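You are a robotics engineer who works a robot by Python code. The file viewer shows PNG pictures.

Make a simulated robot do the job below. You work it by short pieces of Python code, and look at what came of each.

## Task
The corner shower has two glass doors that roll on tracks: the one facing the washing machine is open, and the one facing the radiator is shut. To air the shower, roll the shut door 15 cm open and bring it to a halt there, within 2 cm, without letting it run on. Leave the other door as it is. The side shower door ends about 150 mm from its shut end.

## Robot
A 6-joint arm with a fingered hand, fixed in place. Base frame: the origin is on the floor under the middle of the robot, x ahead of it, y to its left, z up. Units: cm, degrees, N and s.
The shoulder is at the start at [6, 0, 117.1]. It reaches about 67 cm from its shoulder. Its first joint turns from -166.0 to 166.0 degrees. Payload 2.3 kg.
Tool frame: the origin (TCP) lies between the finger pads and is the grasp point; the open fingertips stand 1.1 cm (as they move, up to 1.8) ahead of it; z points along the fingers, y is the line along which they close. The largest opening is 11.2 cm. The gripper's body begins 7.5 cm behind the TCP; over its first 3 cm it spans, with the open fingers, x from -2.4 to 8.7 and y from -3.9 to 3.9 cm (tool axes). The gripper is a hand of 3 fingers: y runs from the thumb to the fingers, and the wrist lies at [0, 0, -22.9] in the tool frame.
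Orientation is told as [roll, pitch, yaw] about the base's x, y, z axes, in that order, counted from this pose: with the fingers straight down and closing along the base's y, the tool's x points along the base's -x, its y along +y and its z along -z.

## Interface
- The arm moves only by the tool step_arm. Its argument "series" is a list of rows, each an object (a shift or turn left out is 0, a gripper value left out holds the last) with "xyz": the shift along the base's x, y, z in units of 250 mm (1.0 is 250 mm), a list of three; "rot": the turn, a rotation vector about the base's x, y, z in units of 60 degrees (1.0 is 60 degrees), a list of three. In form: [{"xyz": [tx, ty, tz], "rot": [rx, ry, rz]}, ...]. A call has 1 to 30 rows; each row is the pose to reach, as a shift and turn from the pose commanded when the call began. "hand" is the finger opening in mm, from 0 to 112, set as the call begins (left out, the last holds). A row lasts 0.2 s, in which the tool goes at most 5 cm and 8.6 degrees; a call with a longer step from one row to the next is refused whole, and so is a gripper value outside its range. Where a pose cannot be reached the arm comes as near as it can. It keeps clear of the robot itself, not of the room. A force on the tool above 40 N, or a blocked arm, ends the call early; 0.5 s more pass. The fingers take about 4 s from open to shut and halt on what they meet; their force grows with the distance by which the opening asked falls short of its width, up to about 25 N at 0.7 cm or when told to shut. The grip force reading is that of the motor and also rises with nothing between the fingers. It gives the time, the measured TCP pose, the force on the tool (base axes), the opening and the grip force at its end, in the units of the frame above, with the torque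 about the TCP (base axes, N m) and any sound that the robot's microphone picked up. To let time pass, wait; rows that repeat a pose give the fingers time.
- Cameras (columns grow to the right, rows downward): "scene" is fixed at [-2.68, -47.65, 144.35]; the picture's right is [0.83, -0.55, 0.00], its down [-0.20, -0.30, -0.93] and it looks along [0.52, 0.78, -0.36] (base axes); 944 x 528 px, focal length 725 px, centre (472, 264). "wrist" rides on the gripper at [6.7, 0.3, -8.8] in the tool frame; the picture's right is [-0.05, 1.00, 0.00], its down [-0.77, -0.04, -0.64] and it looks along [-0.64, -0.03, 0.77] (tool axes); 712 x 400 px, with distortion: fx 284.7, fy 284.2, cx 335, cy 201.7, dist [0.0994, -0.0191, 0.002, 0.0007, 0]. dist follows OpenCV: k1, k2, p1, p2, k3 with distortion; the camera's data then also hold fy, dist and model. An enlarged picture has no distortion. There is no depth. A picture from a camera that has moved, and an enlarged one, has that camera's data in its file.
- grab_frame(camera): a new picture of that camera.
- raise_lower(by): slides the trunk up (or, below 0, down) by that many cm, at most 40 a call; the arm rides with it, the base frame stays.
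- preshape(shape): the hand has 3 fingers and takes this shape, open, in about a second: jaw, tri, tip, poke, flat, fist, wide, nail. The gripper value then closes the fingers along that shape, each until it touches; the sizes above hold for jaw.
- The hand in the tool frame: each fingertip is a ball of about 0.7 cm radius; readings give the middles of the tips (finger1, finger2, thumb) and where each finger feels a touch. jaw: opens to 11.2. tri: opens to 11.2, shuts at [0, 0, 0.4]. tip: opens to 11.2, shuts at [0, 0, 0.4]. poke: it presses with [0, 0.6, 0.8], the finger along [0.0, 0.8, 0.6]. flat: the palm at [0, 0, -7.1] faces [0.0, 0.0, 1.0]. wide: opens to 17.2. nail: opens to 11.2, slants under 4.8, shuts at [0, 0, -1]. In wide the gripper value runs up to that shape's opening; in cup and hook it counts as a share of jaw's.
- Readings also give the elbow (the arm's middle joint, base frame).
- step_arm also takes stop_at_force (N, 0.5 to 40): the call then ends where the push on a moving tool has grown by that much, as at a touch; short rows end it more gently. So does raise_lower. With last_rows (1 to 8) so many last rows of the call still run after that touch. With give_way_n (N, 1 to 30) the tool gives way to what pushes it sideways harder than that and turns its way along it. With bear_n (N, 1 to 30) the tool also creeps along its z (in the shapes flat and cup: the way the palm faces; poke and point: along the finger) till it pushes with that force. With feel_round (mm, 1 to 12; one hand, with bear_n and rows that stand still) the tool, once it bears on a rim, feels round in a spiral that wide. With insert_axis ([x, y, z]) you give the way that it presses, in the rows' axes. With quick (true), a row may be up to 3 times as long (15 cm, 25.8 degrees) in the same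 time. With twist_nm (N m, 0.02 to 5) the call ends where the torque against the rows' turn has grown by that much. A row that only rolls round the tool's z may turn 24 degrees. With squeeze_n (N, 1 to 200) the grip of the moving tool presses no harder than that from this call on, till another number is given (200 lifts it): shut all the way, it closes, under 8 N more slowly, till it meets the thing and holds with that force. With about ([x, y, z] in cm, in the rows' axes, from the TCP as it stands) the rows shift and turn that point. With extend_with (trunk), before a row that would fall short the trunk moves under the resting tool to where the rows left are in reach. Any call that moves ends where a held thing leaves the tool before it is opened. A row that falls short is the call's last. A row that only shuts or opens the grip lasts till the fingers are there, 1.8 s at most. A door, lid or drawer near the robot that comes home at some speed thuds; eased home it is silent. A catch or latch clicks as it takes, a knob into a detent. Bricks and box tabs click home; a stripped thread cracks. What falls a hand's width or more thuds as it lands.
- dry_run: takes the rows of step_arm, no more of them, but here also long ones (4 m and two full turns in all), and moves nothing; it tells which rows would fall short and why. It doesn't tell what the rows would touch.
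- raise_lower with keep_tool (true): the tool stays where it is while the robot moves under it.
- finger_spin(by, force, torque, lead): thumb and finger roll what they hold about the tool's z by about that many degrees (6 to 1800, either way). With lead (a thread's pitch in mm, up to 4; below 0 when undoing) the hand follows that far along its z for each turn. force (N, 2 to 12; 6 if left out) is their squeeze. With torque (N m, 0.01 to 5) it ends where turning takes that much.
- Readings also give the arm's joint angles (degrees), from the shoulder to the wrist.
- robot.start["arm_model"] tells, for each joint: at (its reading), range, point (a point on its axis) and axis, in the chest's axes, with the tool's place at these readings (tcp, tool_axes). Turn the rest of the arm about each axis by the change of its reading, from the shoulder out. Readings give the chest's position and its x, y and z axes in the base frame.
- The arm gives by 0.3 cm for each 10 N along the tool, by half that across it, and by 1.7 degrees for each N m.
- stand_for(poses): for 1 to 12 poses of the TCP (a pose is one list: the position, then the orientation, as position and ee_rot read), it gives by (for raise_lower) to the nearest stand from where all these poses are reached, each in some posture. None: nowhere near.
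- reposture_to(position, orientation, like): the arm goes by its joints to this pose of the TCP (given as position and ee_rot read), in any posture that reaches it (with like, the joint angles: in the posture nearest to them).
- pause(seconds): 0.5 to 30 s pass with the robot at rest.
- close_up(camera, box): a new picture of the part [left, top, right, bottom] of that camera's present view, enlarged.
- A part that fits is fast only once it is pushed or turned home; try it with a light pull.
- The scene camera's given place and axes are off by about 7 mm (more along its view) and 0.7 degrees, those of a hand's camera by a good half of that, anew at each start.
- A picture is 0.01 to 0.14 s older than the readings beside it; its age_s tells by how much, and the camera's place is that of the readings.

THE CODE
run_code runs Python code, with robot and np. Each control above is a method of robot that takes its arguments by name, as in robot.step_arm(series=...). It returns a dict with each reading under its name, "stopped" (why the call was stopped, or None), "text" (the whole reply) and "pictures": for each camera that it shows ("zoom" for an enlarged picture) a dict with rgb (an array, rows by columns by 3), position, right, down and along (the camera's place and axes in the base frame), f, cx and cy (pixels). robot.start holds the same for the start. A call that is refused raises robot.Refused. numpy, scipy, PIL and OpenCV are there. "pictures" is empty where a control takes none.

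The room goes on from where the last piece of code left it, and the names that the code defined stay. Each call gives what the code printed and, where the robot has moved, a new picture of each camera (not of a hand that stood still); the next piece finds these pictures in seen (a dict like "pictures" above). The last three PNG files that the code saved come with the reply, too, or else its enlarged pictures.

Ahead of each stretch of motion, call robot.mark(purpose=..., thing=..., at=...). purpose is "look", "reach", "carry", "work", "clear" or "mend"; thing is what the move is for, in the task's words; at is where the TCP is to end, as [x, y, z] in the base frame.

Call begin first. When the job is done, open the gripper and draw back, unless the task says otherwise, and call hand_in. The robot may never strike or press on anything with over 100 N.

Request:
begin()

```text
The code runs in /workdir/runs/start0.
time_s: 0.0
position: [23.44, 16.94, 124.44]
ee_rot: [0.2, 0.0, -0.1]
wrist_force: [0.3, -0.5, -0.1]
moment: [0.01, 0.0, -0.02]
grip_width: 11.2
grip_force: 0.1
shape: jaw
fingertips: [[1.0, 6.21, 0.45], [-0.94, 6.14, 0.49], [-0.02, -6.41, 0.51]]
joint angles: [-43.7, 3.4, 0.0, 73.6, -46.3, 129.0, -92.6]
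elbow: [9.35, 2.77, 140.0]
trunk travel left (down, up): [-52.6, 6.4]
chest position: [-0.07, 0.26, 117.27]
chest axes: [[1.0, -0.0004, 0.0008], [0.0004, 1.0, -0.0016], [-0.0008, 0.0016, 1.0]]
at 0 s; pictures: scene, wrist
```

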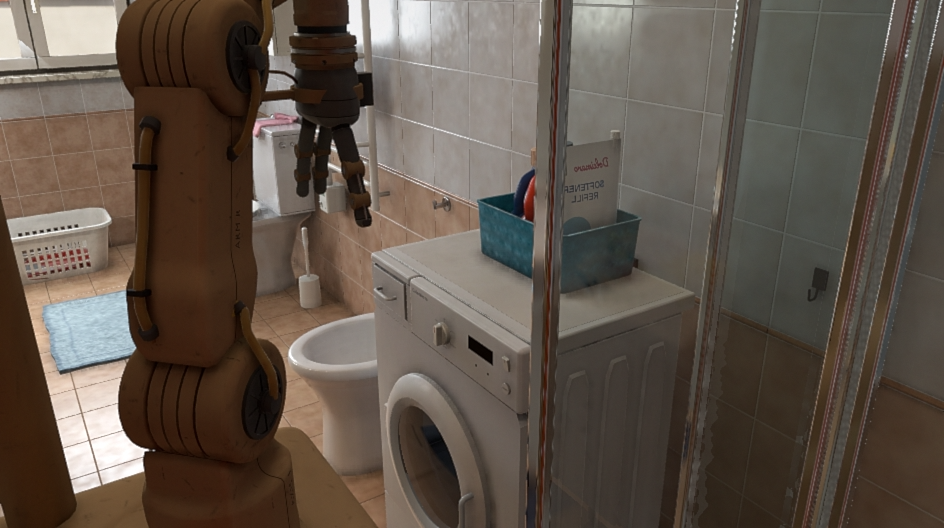

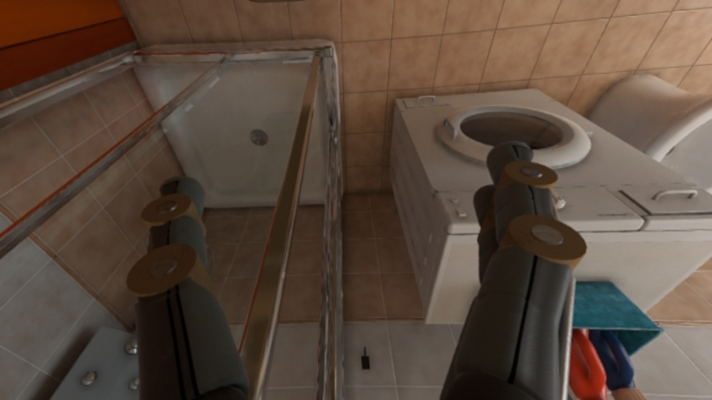

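```python
import pprint
s=robot.start
for k,v in s.items():
    if k!='pictures': print(k, ':', v)
for c,p in s['pictures'].items():
    print(c,{k:v for k,v in p.items() if k!='rgb'})
from PIL import Image
for c,p in s['pictures'].items():
    im=Image.fromarray(p['rgb']); im.resize((im.width*2,im.height*2),Image.LANCZOS).save(f'{c}0.png')
```

```text
stopped : None
text : time_s: 0.0
position: [23.44, 16.94, 124.44]
ee_rot: [0.2, 0.0, -0.1]
wrist_force: [0.3, -0.5, -0.1]
moment: [0.01, 0.0, -0.02]
grip_width: 11.2
grip_force: 0.1
shape: jaw
fingertips: [[1.0, 6.21, 0.45], [-0.94, 6.14, 0.49], [-0.02, -6.41, 0.51]]
joint angles: [-43.7, 3.4, 0.0, 73.6, -46.3, 129.0, -92.6]
elbow: [9.35, 2.77, 140.0]
trunk travel left (down, up): [-52.6, 6.4]
chest position: [-0.07, 0.26, 117.27]
chest axes: [[1.0, -0.0004, 0.0008], [0.0004, 1.0, -0.0016], [-0.0008, 0.0016, 1.0]]
time_s : 0.0
position : [23.44, 16.94, 124.44]
ee_rot : [0.2, 0.0, -0.1]
wrist_force : [0.3, -0.5, -0.1]
moment : [0.01, 0.0, -0.02]
grip_width : 11.2
grip_force : 0.1
shape : jaw
fingertips : [[1.0, 6.21, 0.45], [-0.94, 6.14, 0.49], [-0.02, -6.41, 0.51]]
joint angles : [-43.7, 3.4, 0.0, 73.6, -46.3, 129.0, -92.6]
elbow : [9.35, 2.77, 140.0]
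trunk travel left (down, up) : [-52.6, 6.4]
chest position : [-0.07, 0.26, 117.27]
chest axes : [[1.0, -0.0004, 0.0008], [0.0004, 1.0, -0.0016], [-0.0008, 0.0016, 1.0]]
arm_model : {'at': [-43.66, 3.44, 0.0, 73.63, -46.26, 129.04, -92.6], 'range': [[-164.0, 164.0], [-84.0, 118.0], [0.0, 0.0], [2.0, 147.0], [-164.0, 164.0], [-164.0, 164.0], [-172.0, 172.0]], 'point': [[6.08, -0.17, -14.12], [6.1, -0.19, 0.01], [6.4, 0.08, 6.86], [9.27, 2.79, 22.67], [13.56, 6.86, 27.11], [23.69, 16.52, 30.33], [23.68, 16.55, 23.33]], 'axis': [[-0.0008, 0.0016, -1.0], [-0.6904, 0.7235, 0.0017], [0.0, 0.0, 0.0], [-0.6904, 0.7235, 0.0017], [0.7053, 0.6725, 0.2243], [0.0403, 0.8671, -0.4965], [-0.001, 0.0043, -1.0]], 'slides': [False, False, False, False, False, False, False], 'tcp': [23.66, 16.62, 7.46], 'tool_axes': [[-1.0, 0.0017, 0.0011], [0.0017, 1.0, 0.0043], [-0.001, 0.0043, -1.0]]}
scene {'position': array([ -2.68, -47.65, 144.35]), 'right': array([ 0.832 , -0.5547,  0.    ]), 'down': array([-0.1973, -0.296 , -0.9346]), 'along': array([ 0.5184,  0.7776, -0.3557]), 'f': 725.3, 'cx': 472.0, 'cy': 264.0, 'age_s': 0.059}
wrist {'position': array([ 16.71,  17.43, 133.42]), 'right': array([0.0502, 0.9987, 0.0018]), 'down': array([ 0.7697, -0.0398,  0.6372]), 'along': array([ 0.6364, -0.0305, -0.7708]), 'f': 284.7, 'cx': 335.0, 'cy': 201.7, 'fy': 284.2, 'dist': array([ 0.0994, -0.0191,  0.002 ,  0.0007,  0.    ]), 'model': 'radial', 'age_s': 0.021}
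at 0 s; pictures: scene0.png, wrist0.png
```

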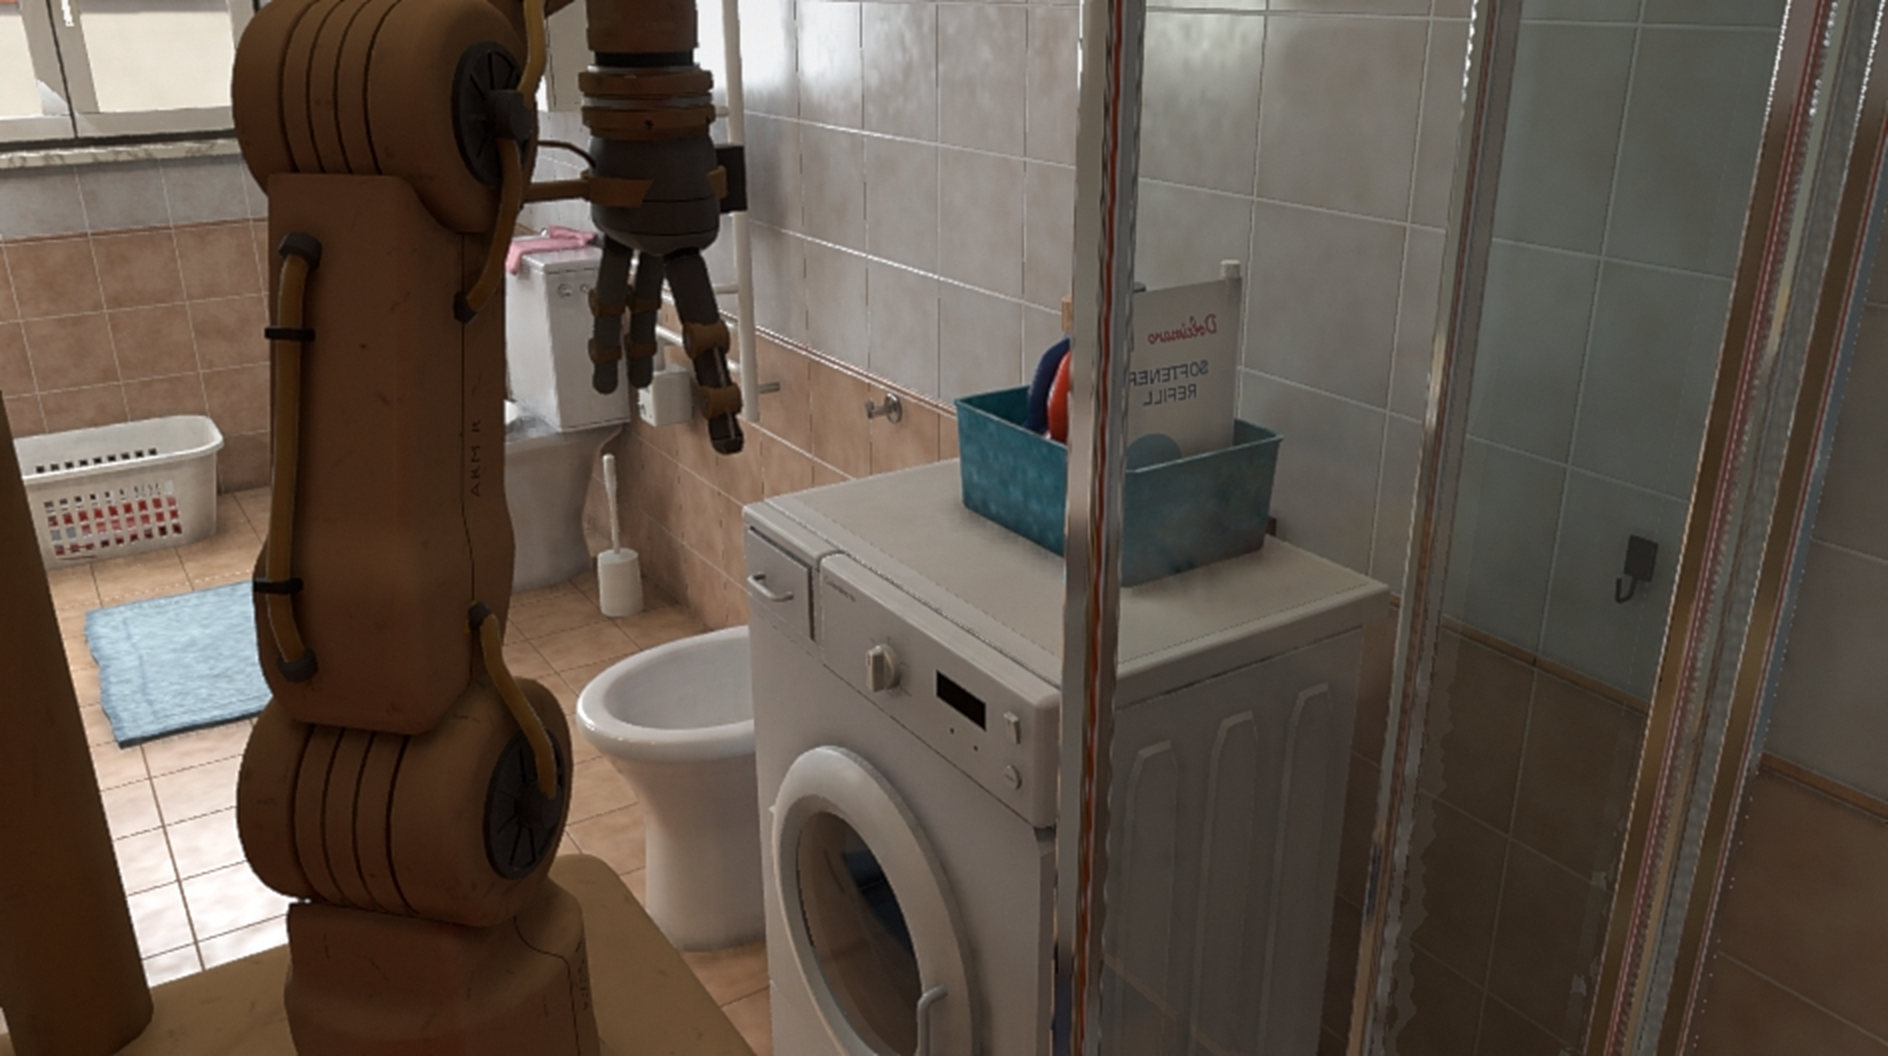

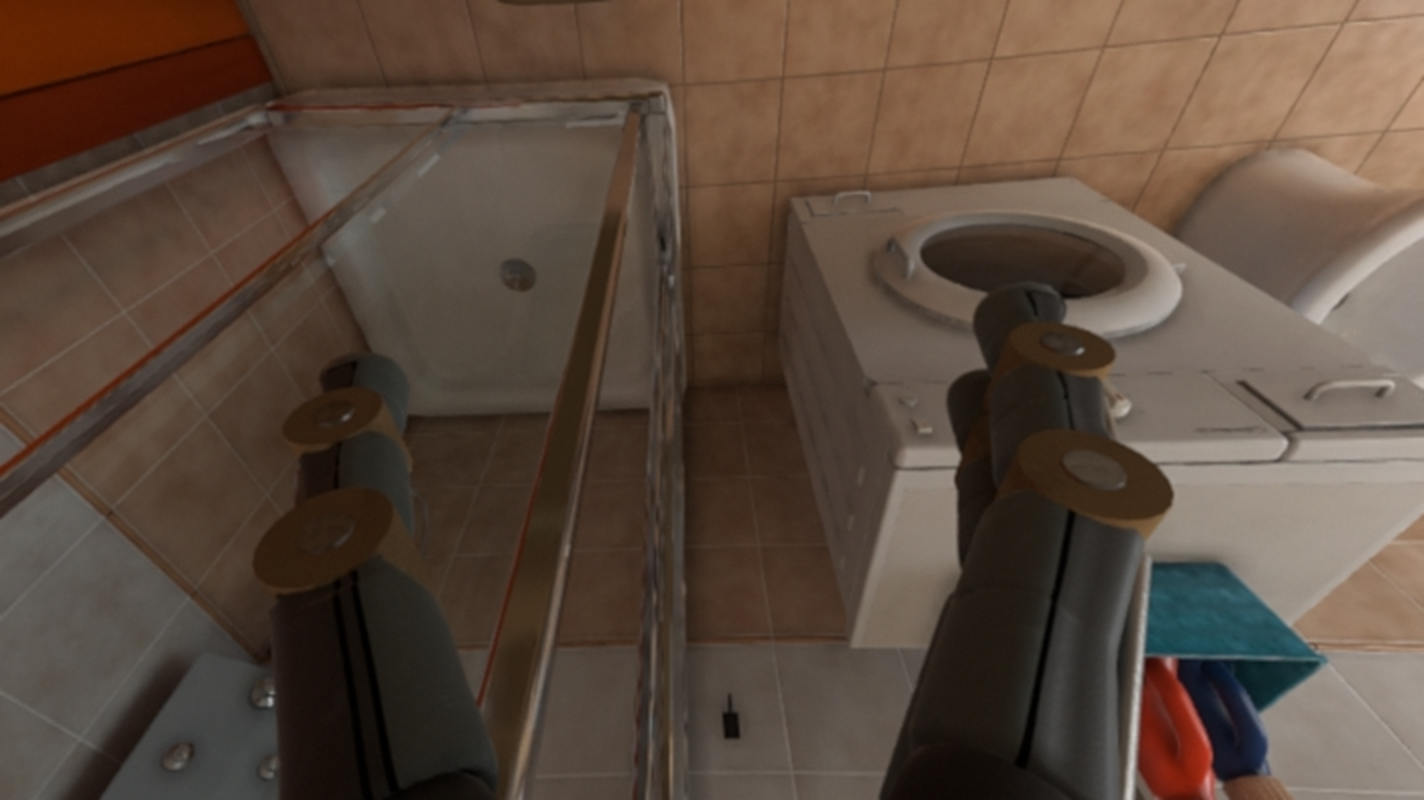

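```python
import cv2
def ray(p,u,v):
    if 'dist' in p and p['dist'] is not None:
        K=np.array([[p['f'],0,p['cx']],[0,p.get('fy',p['f']),p['cy']],[0,0,1]])
        x,y=cv2.undistortPointsIter(np.array([[[u,v]]],float),K,np.array(p['dist']),None,None,(3,100,1e-9))[0,0]
    else:
        x,y=(u-p['cx'])/p['f'],(v-p['cy'])/p['f']
    d=x*np.array(p['right'])+y*np.array(p['down'])+np.array(p['along'])
    return np.array(p['position'],float),d/np.linalg.norm(d)
def hit(p,u,v,ax,val):
    o,d=ray(p,u,v); return o+d*(val-o[ax])/d[ax]
def proj(p,P):
    q=np.array(P,float)-p['position']; c=np.array([q@p['right'],q@p['down'],q@p['along']])
    if 'dist' in p and p['dist'] is not None:
        K=np.array([[p['f'],0,p['cx']],[0,p.get('fy',p['f']),p['cy']],[0,0,1]])
        return cv2.projectPoints(c[None],np.zeros(3),np.zeros(3),K,np.array(p['dist']))[0][0,0]
    return np.array([p['cx']+p['f']*c[0]/c[2],p['cy']+p['f']*c[1]/c[2]])
np.set_printoptions(precision=2,suppress=True)
Z={}
def zoom(name,cam,box):
    r=robot.close_up(camera=cam,box=box); p=r['pictures']['zoom']; Z[name]=p
    Image.fromarray(p['rgb']).save(name+'.png'); print(name,p['rgb'].shape,{k:v for k,v in p.items() if k!='rgb'}); return p
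zoom('w1','wrist',[260,20,380,100])
zoom('w2','wrist',[200,150,400,400])
zoom('s1','scene',[450,0,650,260])
W0=s['pictures']['wrist'];S0=s['pictures']['scene']
```

```text
w1 (398, 712, 3) {'position': array([ 16.71,  17.43, 133.42]), 'right': array([0.05, 1.  , 0.  ]), 'down': array([ 0.77, -0.04,  0.64]), 'along': array([ 0.64, -0.03, -0.77]), 'f': 1489.2, 'cx': 432.9, 'cy': 922.5, 'age_s': 0.021}
w2 (398, 712, 3) {'position': array([ 16.71,  17.43, 133.42]), 'right': array([0.05, 1.  , 0.  ]), 'down': array([ 0.77, -0.04,  0.64]), 'along': array([ 0.64, -0.03, -0.77]), 'f': 468.6, 'cx': 411.6, 'cy': 84.9, 'age_s': 0.021}
s1 (528, 944, 3) {'position': array([ -2.68, -47.65, 144.35]), 'right': array([ 0.83, -0.55,  0.  ]), 'down': array([-0.2 , -0.3 , -0.93]), 'along': array([ 0.52,  0.78, -0.36]), 'f': 1473.0, 'cx': 313.6, 'cy': 536.1, 'age_s': 0.059}
at 0 s; pictures: w1.png, w2.png, s1.png
```

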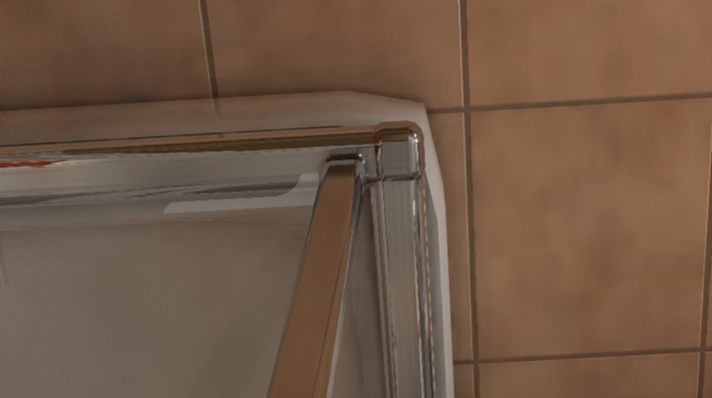

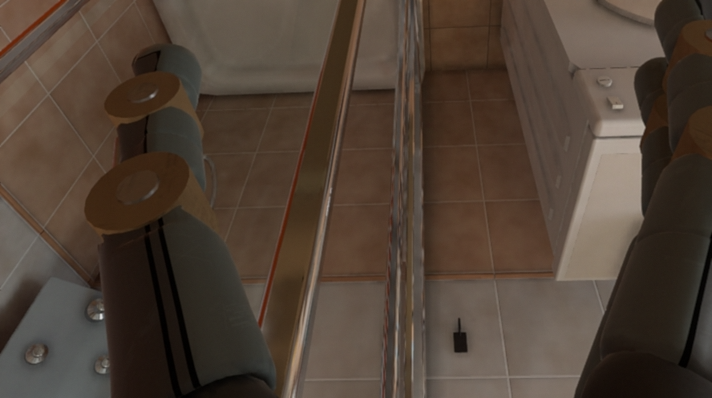

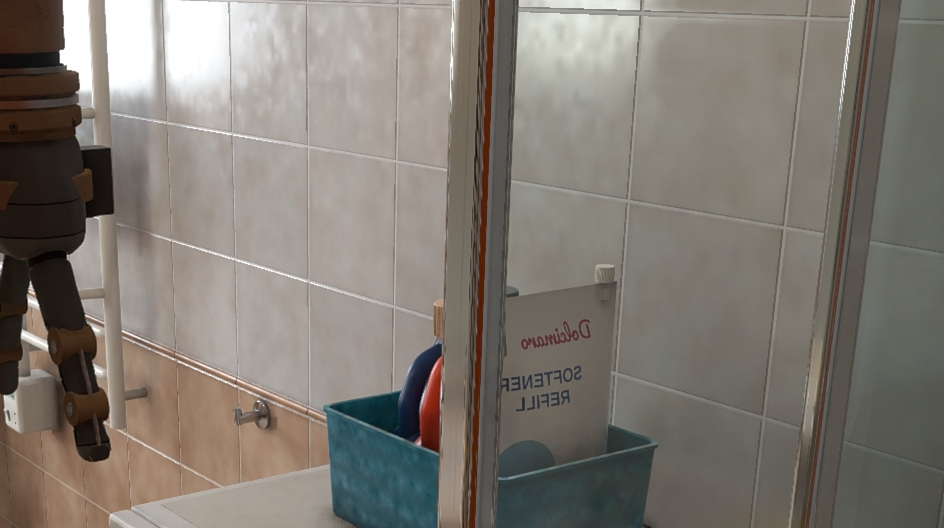

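```python
def az(p,u,v):
    o,d=ray(p,u,v); return np.degrees(np.arctan2(d[1],d[0])), np.degrees(np.arcsin(d[2]))
for n,pts in {'w1':[(323,175),(362,175),(268,395),(332,395)],'w2':[(262,320),(313,320),(304,390),(338,5),(366,5)],'s1':[(452,5),(518,5),(440,500),(497,500)]}.items():
    for q in pts: print(n,q,np.round(az(Z[n],*q),2))
for z in (8,12,16):
    print(z,[hit(Z['w1'],u,v,2,z) for u,v in [(328,158),(362,158),(420,125),(375,125),(0,148)]], hit(W0,135,52,2,z), hit(W0,228,55,2,z))
zoom('s2','scene',[470,60,630,150])
zoom('s3','scene',[470,400,630,528])
zoom('w3','wrist',[210,280,330,347])
```

```text
w1 (323, 175) [-18.88 -76.58]
w1 (362, 175) [-13.2  -76.87]
w1 (268, 395) [-19.52 -69.13]
w1 (332, 395) [-13.13 -69.63]
w2 (262, 320) [-20.15 -22.85]
w2 (313, 320) [-14.44 -23.37]
w2 (304, 390) [-14.24 -17.05]
w2 (338, 5) [-19.96 -58.98]
w2 (366, 5) [-13.59 -59.67]
s1 (452, 5) [51.26 -1.01]
s1 (518, 5) [48.87 -1.  ]
s1 (440, 500) [ 51.11 -19.36]
s1 (497, 500) [ 48.79 -19.28]
8 [array([43.86,  8.24,  8.  ]), array([44.  , 10.85,  8.  ]), array([41.95, 15.42,  8.  ]), array([41.78, 12.01,  8.  ]), array([ 41.9, -16.7,   8. ])] [ 41.82 -60.2    8.  ] [ 43.49 -25.62   8.  ]
12 [array([43.  ,  8.54, 12.  ]), array([43.13, 11.06, 12.  ]), array([41.14, 15.48, 12.  ]), array([40.98, 12.19, 12.  ]), array([ 41.1 , -15.62,  12.  ])] [ 41.02 -57.73  12.  ] [ 42.64 -24.25  12.  ]
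16 [array([42.13,  8.83, 16.  ]), array([42.26, 11.27, 16.  ]), array([40.34, 15.55, 16.  ]), array([40.18, 12.36, 16.  ]), array([ 40.3 , -14.53,  16.  ])] [ 40.22 -55.25  16.  ] [ 41.78 -22.87  16.  ]
s2 (528, 944, 3) {'position': array([ -2.68, -47.65, 144.35]), 'right': array([ 0.83, -0.55,  0.  ]), 'down': array([-0.2 , -0.3 , -0.93]), 'along': array([ 0.52,  0.78, -0.36]), 'f': 4255.3, 'cx': 14.4, 'cy': 1196.8, 'age_s': 0.059}
s3 (528, 944, 3) {'position': array([ -2.68, -47.65, 144.35]), 'right': array([ 0.83, -0.55,  0.  ]), 'down': array([-0.2 , -0.3 , -0.93]), 'along': array([ 0.52,  0.78, -0.36]), 'f': 2992.0, 'cx': 150.2, 'cy': -561.0, 'age_s': 0.059}
w3 (398, 712, 3) {'position': array([ 16.71,  17.43, 133.42]), 'right': array([0.05, 1.  , 0.  ]), 'down': array([ 0.77, -0.04,  0.64]), 'along': array([ 0.64, -0.03, -0.77]), 'f': 1730.8, 'cx': 742.0, 'cy': -464.7, 'age_s': 0.021}
at 0 s; pictures: s2.png, s3.png, w3.png
```

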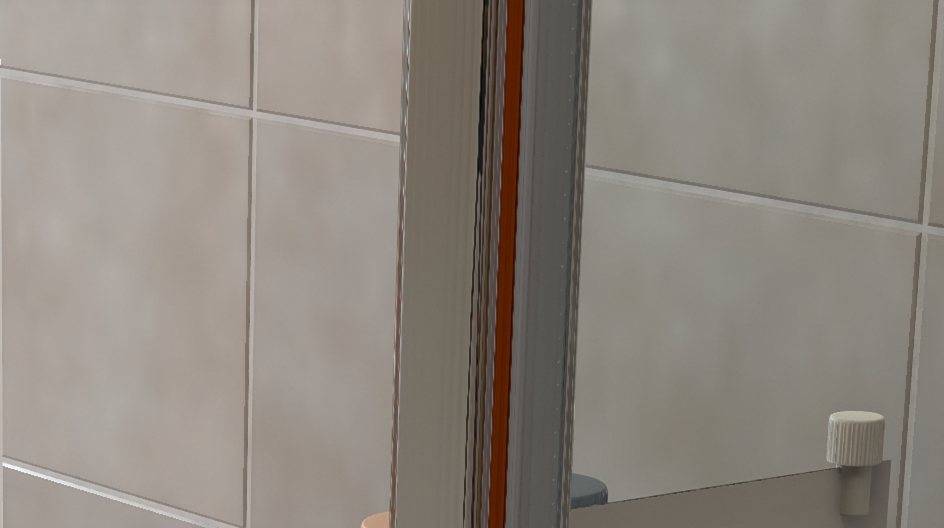

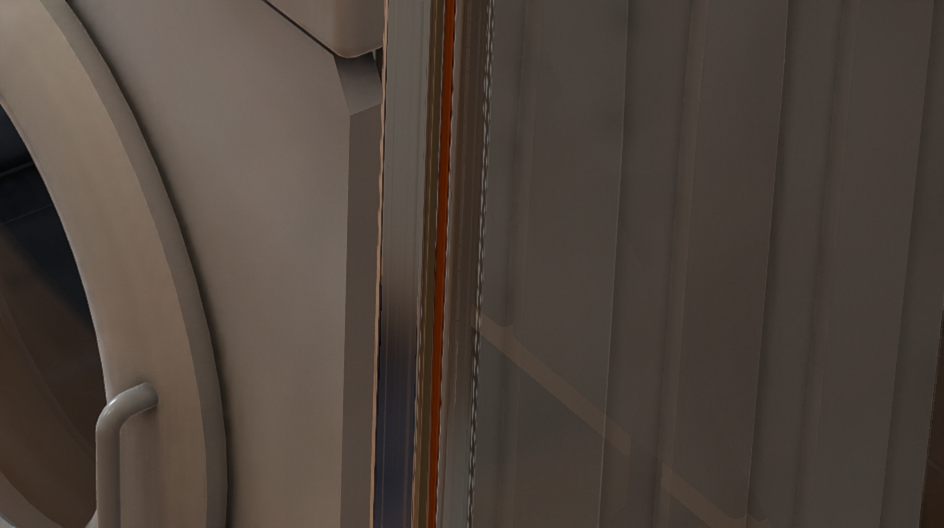

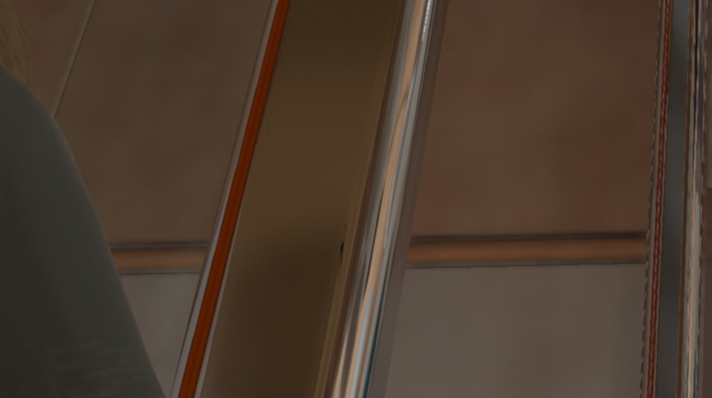

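```python
from scipy.spatial.transform import Rotation as Rot, Slerp
from scipy.optimize import least_squares
R0=np.diag([-1.,1,-1])
def Rof(e): return Rot.from_euler('xyz',e,degrees=True).as_matrix()@R0
def eof(R): return Rot.from_matrix(R@R0.T).as_euler('xyz',degrees=True)
def Rgrip(th,tilt=0):
    t,f=np.radians(th),np.radians(tilt)
    z=np.array([np.cos(t)*np.cos(f),-np.sin(t)*np.cos(f),-np.sin(f)]); y=np.array([np.sin(t),np.cos(t),0]); return np.c_[np.cross(y,z),y,z]
am=s['arm_model']; C=np.array(s['chest position']); CA=np.array(s['chest axes']).T
def fk(q):
    R=np.eye(3);t=np.zeros(3);pts=[]
    for i in range(7):
        a=np.array(am['axis'][i]);p=np.array(am['point'][i]); pts.append(C+CA@(R@p+t))
        if np.linalg.norm(a)<.5: continue
        Ri=Rot.from_rotvec(a/np.linalg.norm(a)*np.radians(q[i]-am['at'][i])).as_matrix()
        t=t+R@(p-Ri@p);R=R@Ri
    return C+CA@(R@np.array(am['tcp'])+t), CA@R@np.array(am['tool_axes']).T, pts
def ik(P,R,q0):
    idx=[0,1,3,4,5,6]
    def f(x):
        q=np.zeros(7);q[idx]=x;p,r,_=fk(q)
        return np.r_[p-P,20*Rot.from_matrix(r@R.T).as_rotvec()]
    lo=np.array(am['range'])[idx,0];hi=np.array(am['range'])[idx,1]
    o=least_squares(f,np.clip(np.array(q0)[idx],lo+.01,hi-.01),bounds=(lo,hi));q=np.zeros(7);q[idx]=o.x;return q,np.linalg.norm(o.fun)
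def rows(P0,Ra,poses):
    return [{'xyz':list((np.array(P)-P0)/25),'rot':list(np.degrees(Rot.from_matrix(R@Ra.T).as_rotvec())/60)} for P,R in poses]
def line(P0,Ra,P1,Rb,n,ease=True):
    sl=Slerp([0,1],Rot.from_matrix([Ra,Rb]));out=[]
    for i in range(1,n+1):
        u=i/n
        if ease: u=0.5*u+0.5*(3*u*u-2*u**3)
        u=min(u,1)
        out.append((np.array(P0)+(np.array(P1)-P0)*u,sl(u).as_matrix()))
    return out
P0=np.array(s['position']);Ra=Rof(s['ee_rot'])
for th,tilt,z in [(60,0,122),(65,0,122),(70,0,122),(65,10,120),(68,10,118)]:
    Rg=Rgrip(th,tilt);G=np.array([44.7,8.7,z]);pre=G-7*Rg[:,2]
    q=s['joint angles'];print('---',th,tilt,z,pre)
    path=line(P0,Ra,pre,Rg,20)+[(G,Rg),(G+[0,-7.5,0],Rg),(G+[0,-15,0],Rg)]
    for i,(P,R) in enumerate(path):
        q,e=ik(P,R,q)
        if i%4==3 or i>=19: print(i,q,round(e,2),fk(q)[2][3],fk(q)[2][5])
    print(robot.dry_run(series=rows(P0,Ra,path))['text'])
```

```text
--- 60 0 122 [ 41.2   14.76 122.  ]
3 [-51.77   3.95   0.    76.82 -55.52 120.77 -74.47] 0.0 [  8.85   3.66 139.9 ] [ 21.47  19.64 146.25]
7 [-60.23   9.8    0.    80.31 -73.74 116.89 -52.31] 0.0 [  9.43   6.01 139.32] [ 19.93  24.34 142.28]
11 [-62.88  23.2    0.    80.12 -95.54 121.41 -34.19] 0.0 [ 11.39  10.54 137.13] [ 21.09  29.44 135.19]
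15 [ -59.79   41.59    0.     70.06 -119.05  134.78  -29.29] 0.0 [ 14.8   15.13 132.41] [ 25.25  33.04 127.4 ]
19 [ -55.5    58.46    0.     52.34 -142.6   150.46  -39.38] 0.0 [ 17.96  17.43 126.7 ] [ 29.77  34.57 122.  ]
20 [ -46.27   50.08    0.     69.06 -129.76  131.26  -17.69] 0.0 [ 19.49  14.13 129.67] [ 33.27  28.51 122.  ]
21 [ -37.59   37.83    0.     92.93 -124.72  117.82    1.33] 0.0 [ 19.02  10.07 133.52] [ 33.27  21.01 122.  ]
22 [ -26.3    29.81    0.    108.04 -126.33  106.     14.34] 0.0 [ 18.56   6.26 135.65] [ 33.27  13.51 122.  ]
every row is in reach
fingertips at the last pose, as now bent (base frame): [[50.4, -3.7, 121.1], [50.4, -3.7, 123.1], [39.6, -9.8, 122.1]]
--- 65 0 122 [ 41.74  15.04 122.  ]
3 [-51.8    4.91   0.    75.66 -56.48 122.13 -74.8 ] 0.0 [  9.08   3.95 139.82] [ 21.68  19.93 146.24]
7 [-59.83  12.37   0.    76.98 -75.68 120.34 -54.1 ] 0.0 [  9.96   6.84 138.99] [ 20.57  25.06 142.23]
11 [-61.84  27.58   0.    73.4  -98.78 127.26 -39.23] 0.0 [ 12.28  11.75 136.18] [ 22.35  30.53 135.1 ]
15 [ -58.35   48.25    0.     57.78 -126.44  144.01  -41.13] 0.0 [ 16.03  16.3  130.29] [ 27.14  34.27 127.34]
19 [ -53.95   70.94    0.     26.93 -160.04  164.    -65.36] 0.22 [ 19.33  18.34 121.93] [ 31.9   35.58 122.01]
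20 [ -45.38   56.15    0.     56.98 -135.29  139.49  -29.09] 0.0 [ 20.55  14.78 127.54] [ 35.04  29.43 122.  ]
21 [ -37.04   42.22    0.     84.47 -125.88  123.8    -5.83] 0.0 [ 20.07  10.66 132.22] [ 35.04  21.93 122.  ]
22 [ -26.38   33.71    0.    100.75 -125.03  110.86    8.49] 0.0 [ 19.64   6.81 134.65] [ 35.04  14.43 122.  ]
every row is in reach
fingertips at the last pose, as now bent (base frame): [[50.7, -4.2, 121.1], [50.7, -4.2, 123.1], [39.3, -9.4, 122.1]]
--- 70 0 122 [ 42.31  15.28 122.  ]
3 [-51.79   5.88   0.    74.47 -57.45 123.53 -75.23] 0.0 [  9.32   4.25 139.74] [ 21.9   20.21 146.23]
7 [-59.36  14.98   0.    73.48 -77.84 124.   -56.25] 0.0 [ 10.51   7.65 138.61] [ 21.25  25.74 142.18]
11 [ -60.73   32.22    0.     65.97 -103.13  133.92  -45.53] 0.0 [ 13.23  12.92 135.04] [ 23.68  31.52 135.01]
15 [ -56.82   57.06    0.     40.9  -140.48  157.75  -60.55] 0.0 [ 17.43  17.5  127.21] [ 29.12  35.35 127.26]
19 [ -52.73   75.21    0.     18.42 -162.44  164.    -70.23] 1.83 [ 19.89  18.28 120.23] [ 32.79  35.19 121.89]
20 [ -44.12   82.79    0.      2.   -157.42  153.88  -70.82] 0.5 [ 22.6   16.13 117.19] [ 37.51  30.57 122.09]
21 [ -34.79   81.96    0.      2.   -151.33  147.66  -66.09] 3.78 [ 24.98  13.23 117.52] [ 41.98  25.02 122.72]
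22 [ -24.47   81.2     0.      2.   -142.48  137.6   -58.98] 6.28 [ 27.03   9.61 117.82] [ 45.8   18.14 123.3 ]
would fall short: row 18, 19, 20, 21 (row 18: joint 5 at its end (1 is at the shoulder); short by 0.9 cm and 5.0 degrees; another posture of the arm reaches the last pose; with extend_with the robot looks for a place from which the rows are in reach)
fingertips at the last pose, as now bent (base frame): [[50.8, -4.7, 121.1], [50.8, -4.7, 123.1], [39.0, -8.9, 122.1]]
--- 65 10 120 [ 41.79  14.95 121.22]
3 [-50.4    5.04   0.    75.43 -54.84 122.06 -75.45] 0.0 [  9.21   3.92 139.81] [ 22.19  19.57 146.27]
7 [-57.21  12.19   0.    75.74 -71.66 119.56 -55.18] 0.0 [ 10.23   6.59 139.02] [ 21.61  24.24 142.78]
11 [-59.32  26.46   0.    70.94 -92.4  125.14 -40.02] 0.0 [ 12.6   11.14 136.43] [ 23.5   29.48 136.69]
15 [ -56.84   46.15    0.     54.67 -117.01  140.04  -40.19] 0.0 [ 16.19  15.62 130.97] [ 27.86  33.44 129.96]
19 [ -53.5    72.34    0.     15.53 -153.92  163.76  -71.1 ] 0.19 [ 19.54  18.32 121.37] [ 32.05  35.19 125.15]
20 [ -44.22   79.9     0.      2.   -144.18  150.19  -66.98] 1.65 [ 22.55  16.14 118.35] [ 37.25  30.41 124.3 ]
21 [ -34.71   78.84    0.      2.   -138.88  144.76  -65.02] 4.89 [ 24.96  13.18 118.78] [ 41.72  24.76 125.1 ]
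22 [ -24.1    77.65    0.      2.   -130.3   135.32  -60.91] 7.35 [ 27.02   9.45 119.25] [ 45.5   17.69 126.  ]
would fall short: row 20 (row 20: joint 5 at its end (1 is at the shoulder); short by 0.3 cm and 1.0 degrees; another posture of the arm reaches the last pose; with extend_with the robot looks for a place from which the rows are in reach)
fingertips at the last pose, as now bent (base frame): [[50.6, -4.0, 119.0], [50.7, -4.3, 121.0], [39.3, -9.4, 120.0]]
--- 68 10 118 [ 42.12  15.09 119.22]
3 [-50.4    5.32   0.    75.95 -54.53 121.42 -74.57] 0.0 [  9.28   4.   139.79] [ 22.31  19.73 145.96]
7 [-56.99  13.3    0.    76.32 -71.08 118.76 -53.38] 0.0 [ 10.48   6.93 138.86] [ 21.99  24.61 142.  ]
11 [-58.74  29.13   0.    70.07 -91.96 125.35 -38.31] 0.0 [ 13.17  11.83 135.81] [ 24.25  30.05 135.39]
15 [ -55.99   51.36    0.     49.44 -119.02  143.41  -42.21] 0.0 [ 17.07  16.43 129.23] [ 29.01  34.08 128.22]
19 [ -52.87   74.2     0.     17.31 -152.2   164.    -66.86] 0.93 [ 19.81  18.27 120.63] [ 32.62  35.15 123.08]
20 [ -43.86   82.78    0.      2.   -145.46  152.8   -65.74] 1.1 [ 22.67  16.05 117.19] [ 37.66  30.42 122.1 ]
21 [ -34.42   82.15    0.      2.   -140.2   146.94  -62.99] 4.35 [ 25.07  13.1  117.44] [ 42.16  24.79 122.58]
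22 [ -23.94   81.37    0.      2.   -131.87  137.13  -58.02] 6.82 [ 27.12   9.42 117.76] [ 45.98  17.78 123.17]
would fall short: row 19, 20 (row 19: joint 5 at its end (1 is at the shoulder); short by 0.6 cm and 3.0 degrees; another posture of the arm reaches the last pose; with extend_with the robot looks for a place from which the rows are in reach)
fingertips at the last pose, as now bent (base frame): [[50.7, -4.3, 117.0], [50.8, -4.6, 119.0], [39.1, -9.1, 118.0]]
at 0 s; pictures: scene, wrist
```

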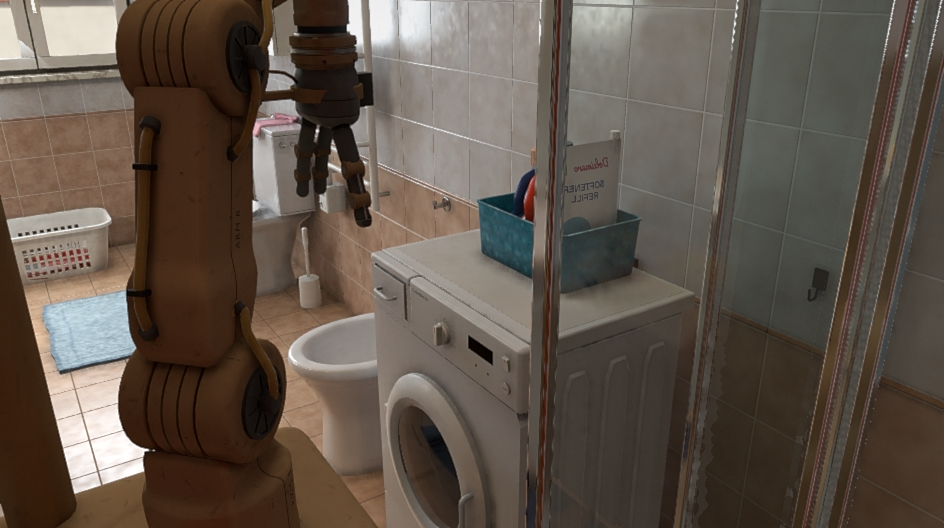

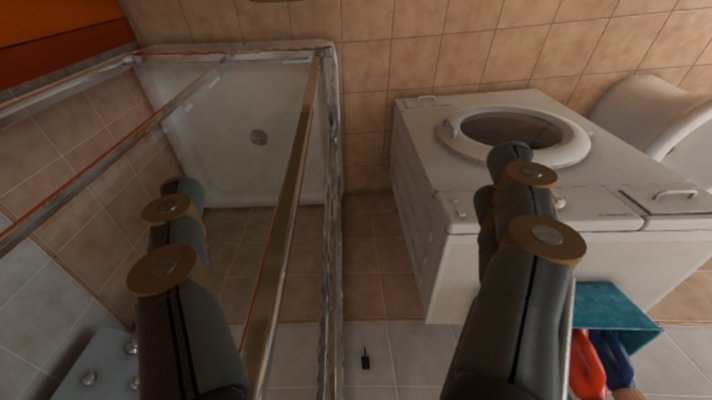

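```python
zoom('w4','wrist',[110,20,340,150])
zoom('s4','scene',[640,130,944,300])
zoom('s5','scene',[260,110,420,240])
for t in s['fingertips']:
    P=P0+Ra@np.array(t); print(P,proj(Z['s5'],P),proj(W0,P))
Rp=Rgrip(58);pre=np.array([41.0,15.0,122.])
path=line(P0,Ra,pre,Rp,18)
for P,R in path:
    print(P,[round(float(np.linalg.norm((P+R@np.array(t))[:2]-[44.7,8.7])),1) for t in s['fingertips']], (P+R@np.array(s['fingertips'][2])))
print(robot.dry_run(series=rows(P0,Ra,path))['text'])
```

```text
w4 (398, 712, 3) {'position': array([ 16.71,  17.43, 133.42]), 'right': array([0.05, 1.  , 0.  ]), 'down': array([ 0.77, -0.04,  0.64]), 'along': array([ 0.64, -0.03, -0.77]), 'f': 893.0, 'cx': 684.1, 'cy': 553.1, 'age_s': 0.021}
s4 (528, 944, 3) {'position': array([ -2.68, -47.65, 144.35]), 'right': array([ 0.83, -0.55,  0.  ]), 'down': array([-0.2 , -0.3 , -0.93]), 'along': array([ 0.52,  0.78, -0.36]), 'f': 2252.4, 'cx': -521.7, 'cy': 416.2, 'age_s': 0.059}
s5 (528, 944, 3) {'position': array([ -2.68, -47.65, 144.35]), 'right': array([ 0.83, -0.55,  0.  ]), 'down': array([-0.2 , -0.3 , -0.93]), 'along': array([ 0.52,  0.78, -0.36]), 'f': 2946.0, 'cx': 1008.1, 'cy': 625.5, 'age_s': 0.059}
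[ 22.45  23.15 124.01] [289.75 355.31] [498.94 152.6 ]
[ 24.39  23.08 123.97] [362.72 346.23] [481.16 193.75]
[ 23.45  10.53 123.91] [538.31 479.6 ] [172.57 187.06]
[ 24.01  16.88 124.36] [25.9, 24.2, 20.9] [ 23.87  10.46 123.99]
[ 24.72  16.8  124.26] [25.0, 23.4, 20.4] [ 24.39  10.38 124.08]
[ 25.55  16.71 124.15] [24.1, 22.4, 19.8] [ 24.99  10.3  124.18]
[ 26.5   16.6  124.01] [22.9, 21.3, 19.1] [ 25.66  10.23 124.27]
[ 27.53  16.49 123.87] [21.7, 20.1, 18.4] [ 26.37  10.18 124.34]
[ 28.64  16.37 123.72] [20.3, 18.8, 17.6] [ 27.11  10.15 124.37]
[ 29.81  16.24 123.56] [18.9, 17.5, 16.9] [ 27.88  10.16 124.37]
[ 31.    16.1  123.39] [17.5, 16.1, 16.1] [ 28.67  10.19 124.32]
[ 32.22  15.97 123.22] [16.1, 14.9, 15.3] [ 29.47  10.24 124.23]
[ 33.44  15.84 123.05] [14.7, 13.7, 14.5] [ 30.28  10.33 124.07]
[ 34.63  15.7  122.88] [13.4, 12.6, 13.7] [ 31.09  10.43 123.87]
[ 35.8   15.57 122.72] [12.3, 11.6, 12.9] [ 31.89  10.55 123.63]
[ 36.91  15.45 122.57] [11.4, 10.9, 12.2] [ 32.68  10.67 123.36]
[ 37.94  15.34 122.43] [10.7, 10.3, 11.5] [ 33.44  10.79 123.07]
[ 38.89  15.23 122.29] [10.1, 9.8, 10.8] [ 34.15  10.91 122.77]
[ 39.72  15.14 122.18] [9.7, 9.6, 10.2] [ 34.8   11.01 122.49]
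[ 40.43  15.06 122.08] [9.5, 9.4, 9.6] [ 35.37  11.1  122.23]
[ 41.  15. 122.] [9.4, 9.3, 9.2] [ 35.83  11.17 122.02]
every row is in reach
fingertips at the last pose, as now bent (base frame): [[46.6, 17.8, 121.1], [46.6, 17.8, 123.1], [36.0, 11.3, 122.1]]
at 0 s; pictures: scene, wrist, w4.png, s4.png, s5.png
```

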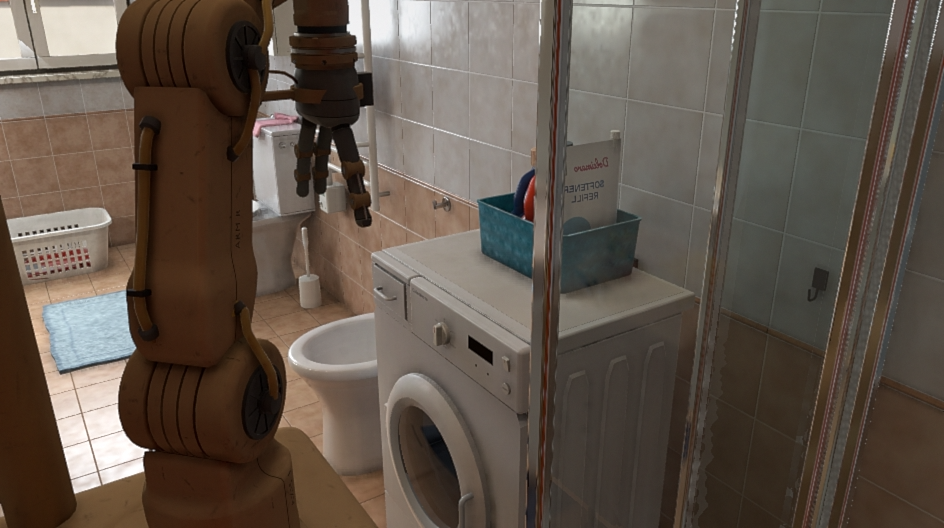

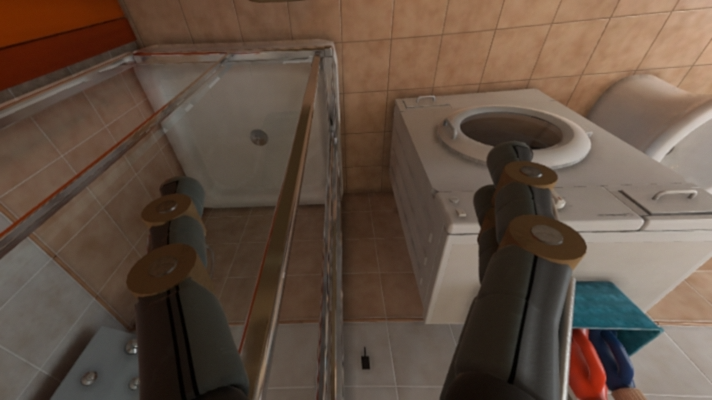

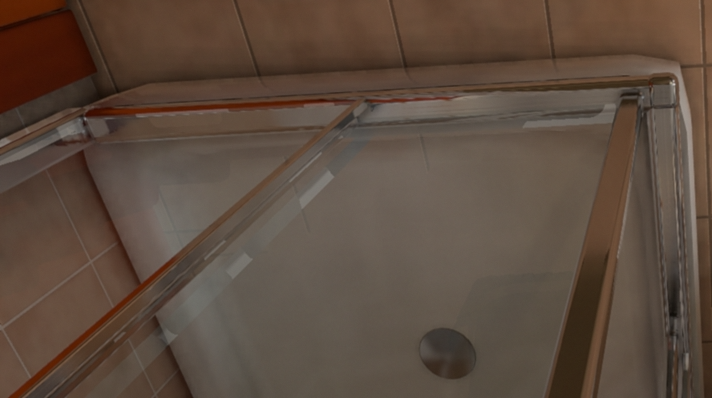

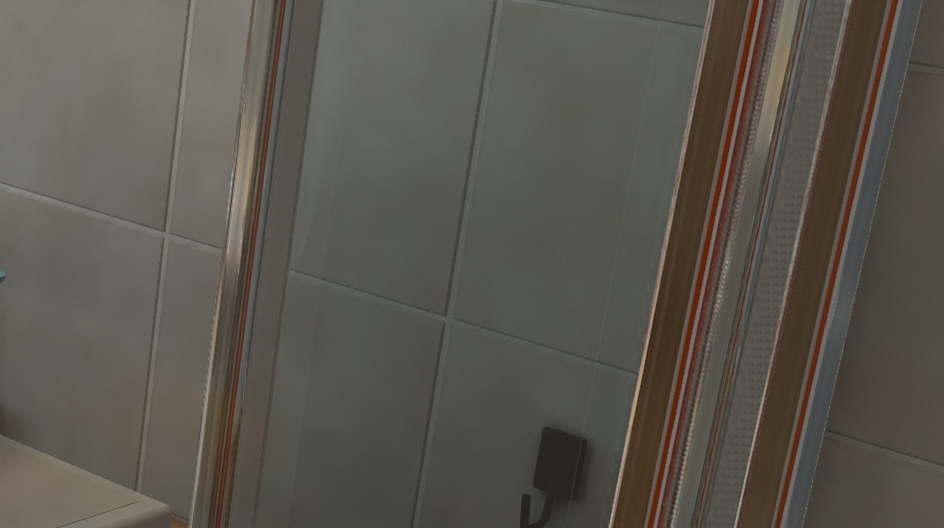

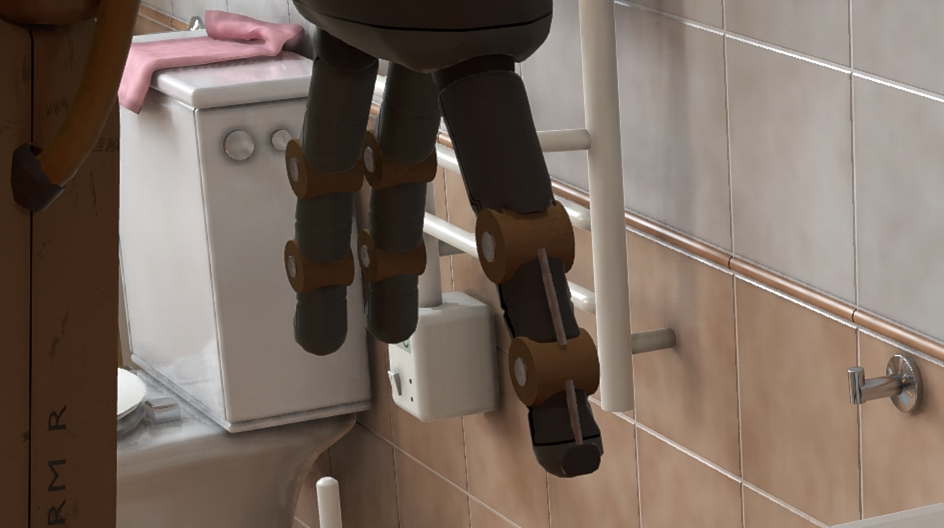

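```python
Rp=Rgrip(60);pre=np.array([40.6,14.9,122.])
robot.mark(purpose='reach',thing='the shut shower door',at=list(pre))
r=robot.step_arm(series=rows(P0,Ra,line(P0,Ra,pre,Rp,18)),hand=60)
print(r['text']);Pc,Rc=pre,Rp
```

```text
time_s: 4.1
position: [40.65, 15.07, 122.17]
ee_rot: [152.9, -90.0, 146.8]
wrist_force: [-1.0, 0.2, 0.3]
moment: [0.01, 0.03, 0.03]
grip_width: 6.06
grip_force: 0.0
shape: jaw
fingertips: [[0.98, 3.69, 0.49], [-1.03, 3.69, 0.55], [0.01, -3.68, 0.43]]
joint angles: [-56.0, 57.6, 0.0, 53.1, -143.6, 152.1, -40.6]
elbow: [17.64, 17.38, 126.84]
joints allow a turn about the tool's z of: [210.0, -130.0]
trunk travel left (down, up): [-52.6, 6.4]
chest position: [-0.09, 0.3, 117.18]
chest axes: [[1.0, 0.0, 0.0004], [0.0, 1.0, -0.0022], [-0.0004, 0.0022, 1.0]]
at 4 s; pictures: scene, wrist
```

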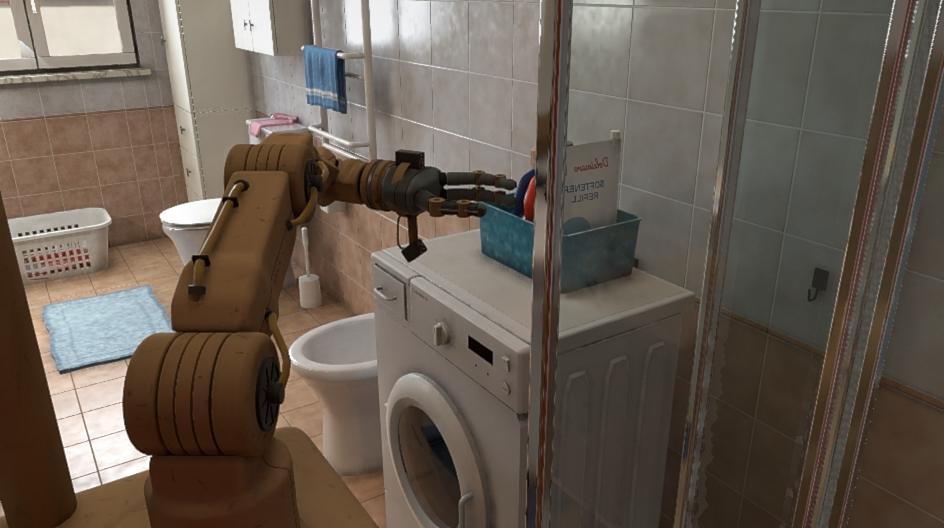

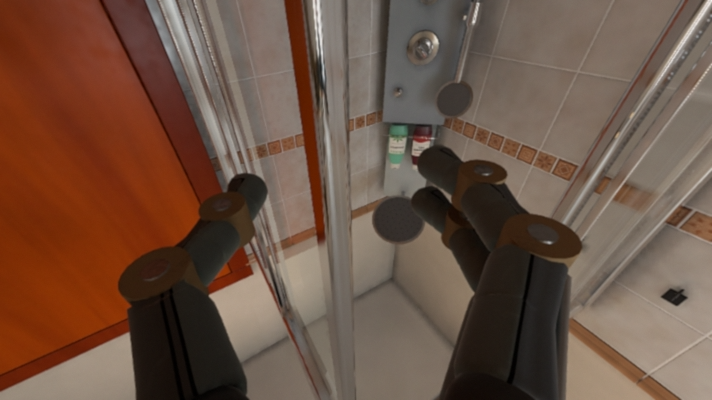

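```python
W1=seen['wrist'];S1=seen['scene'];r1=r
zoom('w5','wrist',[230,0,410,100])
zoom('w6','wrist',[240,290,420,400])
zoom('s6','scene',[430,140,590,240])
for t in r['fingertips']:
    P=np.array(r['position'])+Rof(r['ee_rot'])@np.array(t); print(P,proj(Z['s6'],P),proj(W1,P))
```

```text
w5 (398, 712, 3) {'position': array([ 36.5 ,  22.86, 115.4 ]), 'right': array([0.87, 0.5 , 0.05]), 'down': array([-0.35,  0.53,  0.77]), 'along': array([ 0.36, -0.68,  0.63]), 'f': 1148.7, 'cx': 414.7, 'cy': 787.5, 'age_s': 0.045}
w6 (398, 712, 3) {'position': array([ 36.5 ,  22.86, 115.4 ]), 'right': array([0.87, 0.5 , 0.05]), 'down': array([-0.35,  0.53,  0.77]), 'along': array([ 0.36, -0.68,  0.63]), 'f': 1094.0, 'cx': 374.7, 'cy': -333.1, 'age_s': 0.045}
s6 (528, 944, 3) {'position': array([ -2.68, -47.65, 144.35]), 'right': array([ 0.83, -0.55,  0.  ]), 'down': array([-0.2 , -0.3 , -0.93]), 'along': array([ 0.52,  0.78, -0.36]), 'f': 3829.8, 'cx': 271.4, 'cy': 654.7, 'age_s': 0.084}
[ 44.1   16.47 121.19] [427.22 349.42] [433.41 159.72]
[ 44.13  16.42 123.2 ] [431.15 258.94] [424.54 200.31]
[ 37.67  12.87 122.16] [271.2  395.42] [244.33 188.93]
at 4 s; pictures: w5.png, w6.png, s6.png
```

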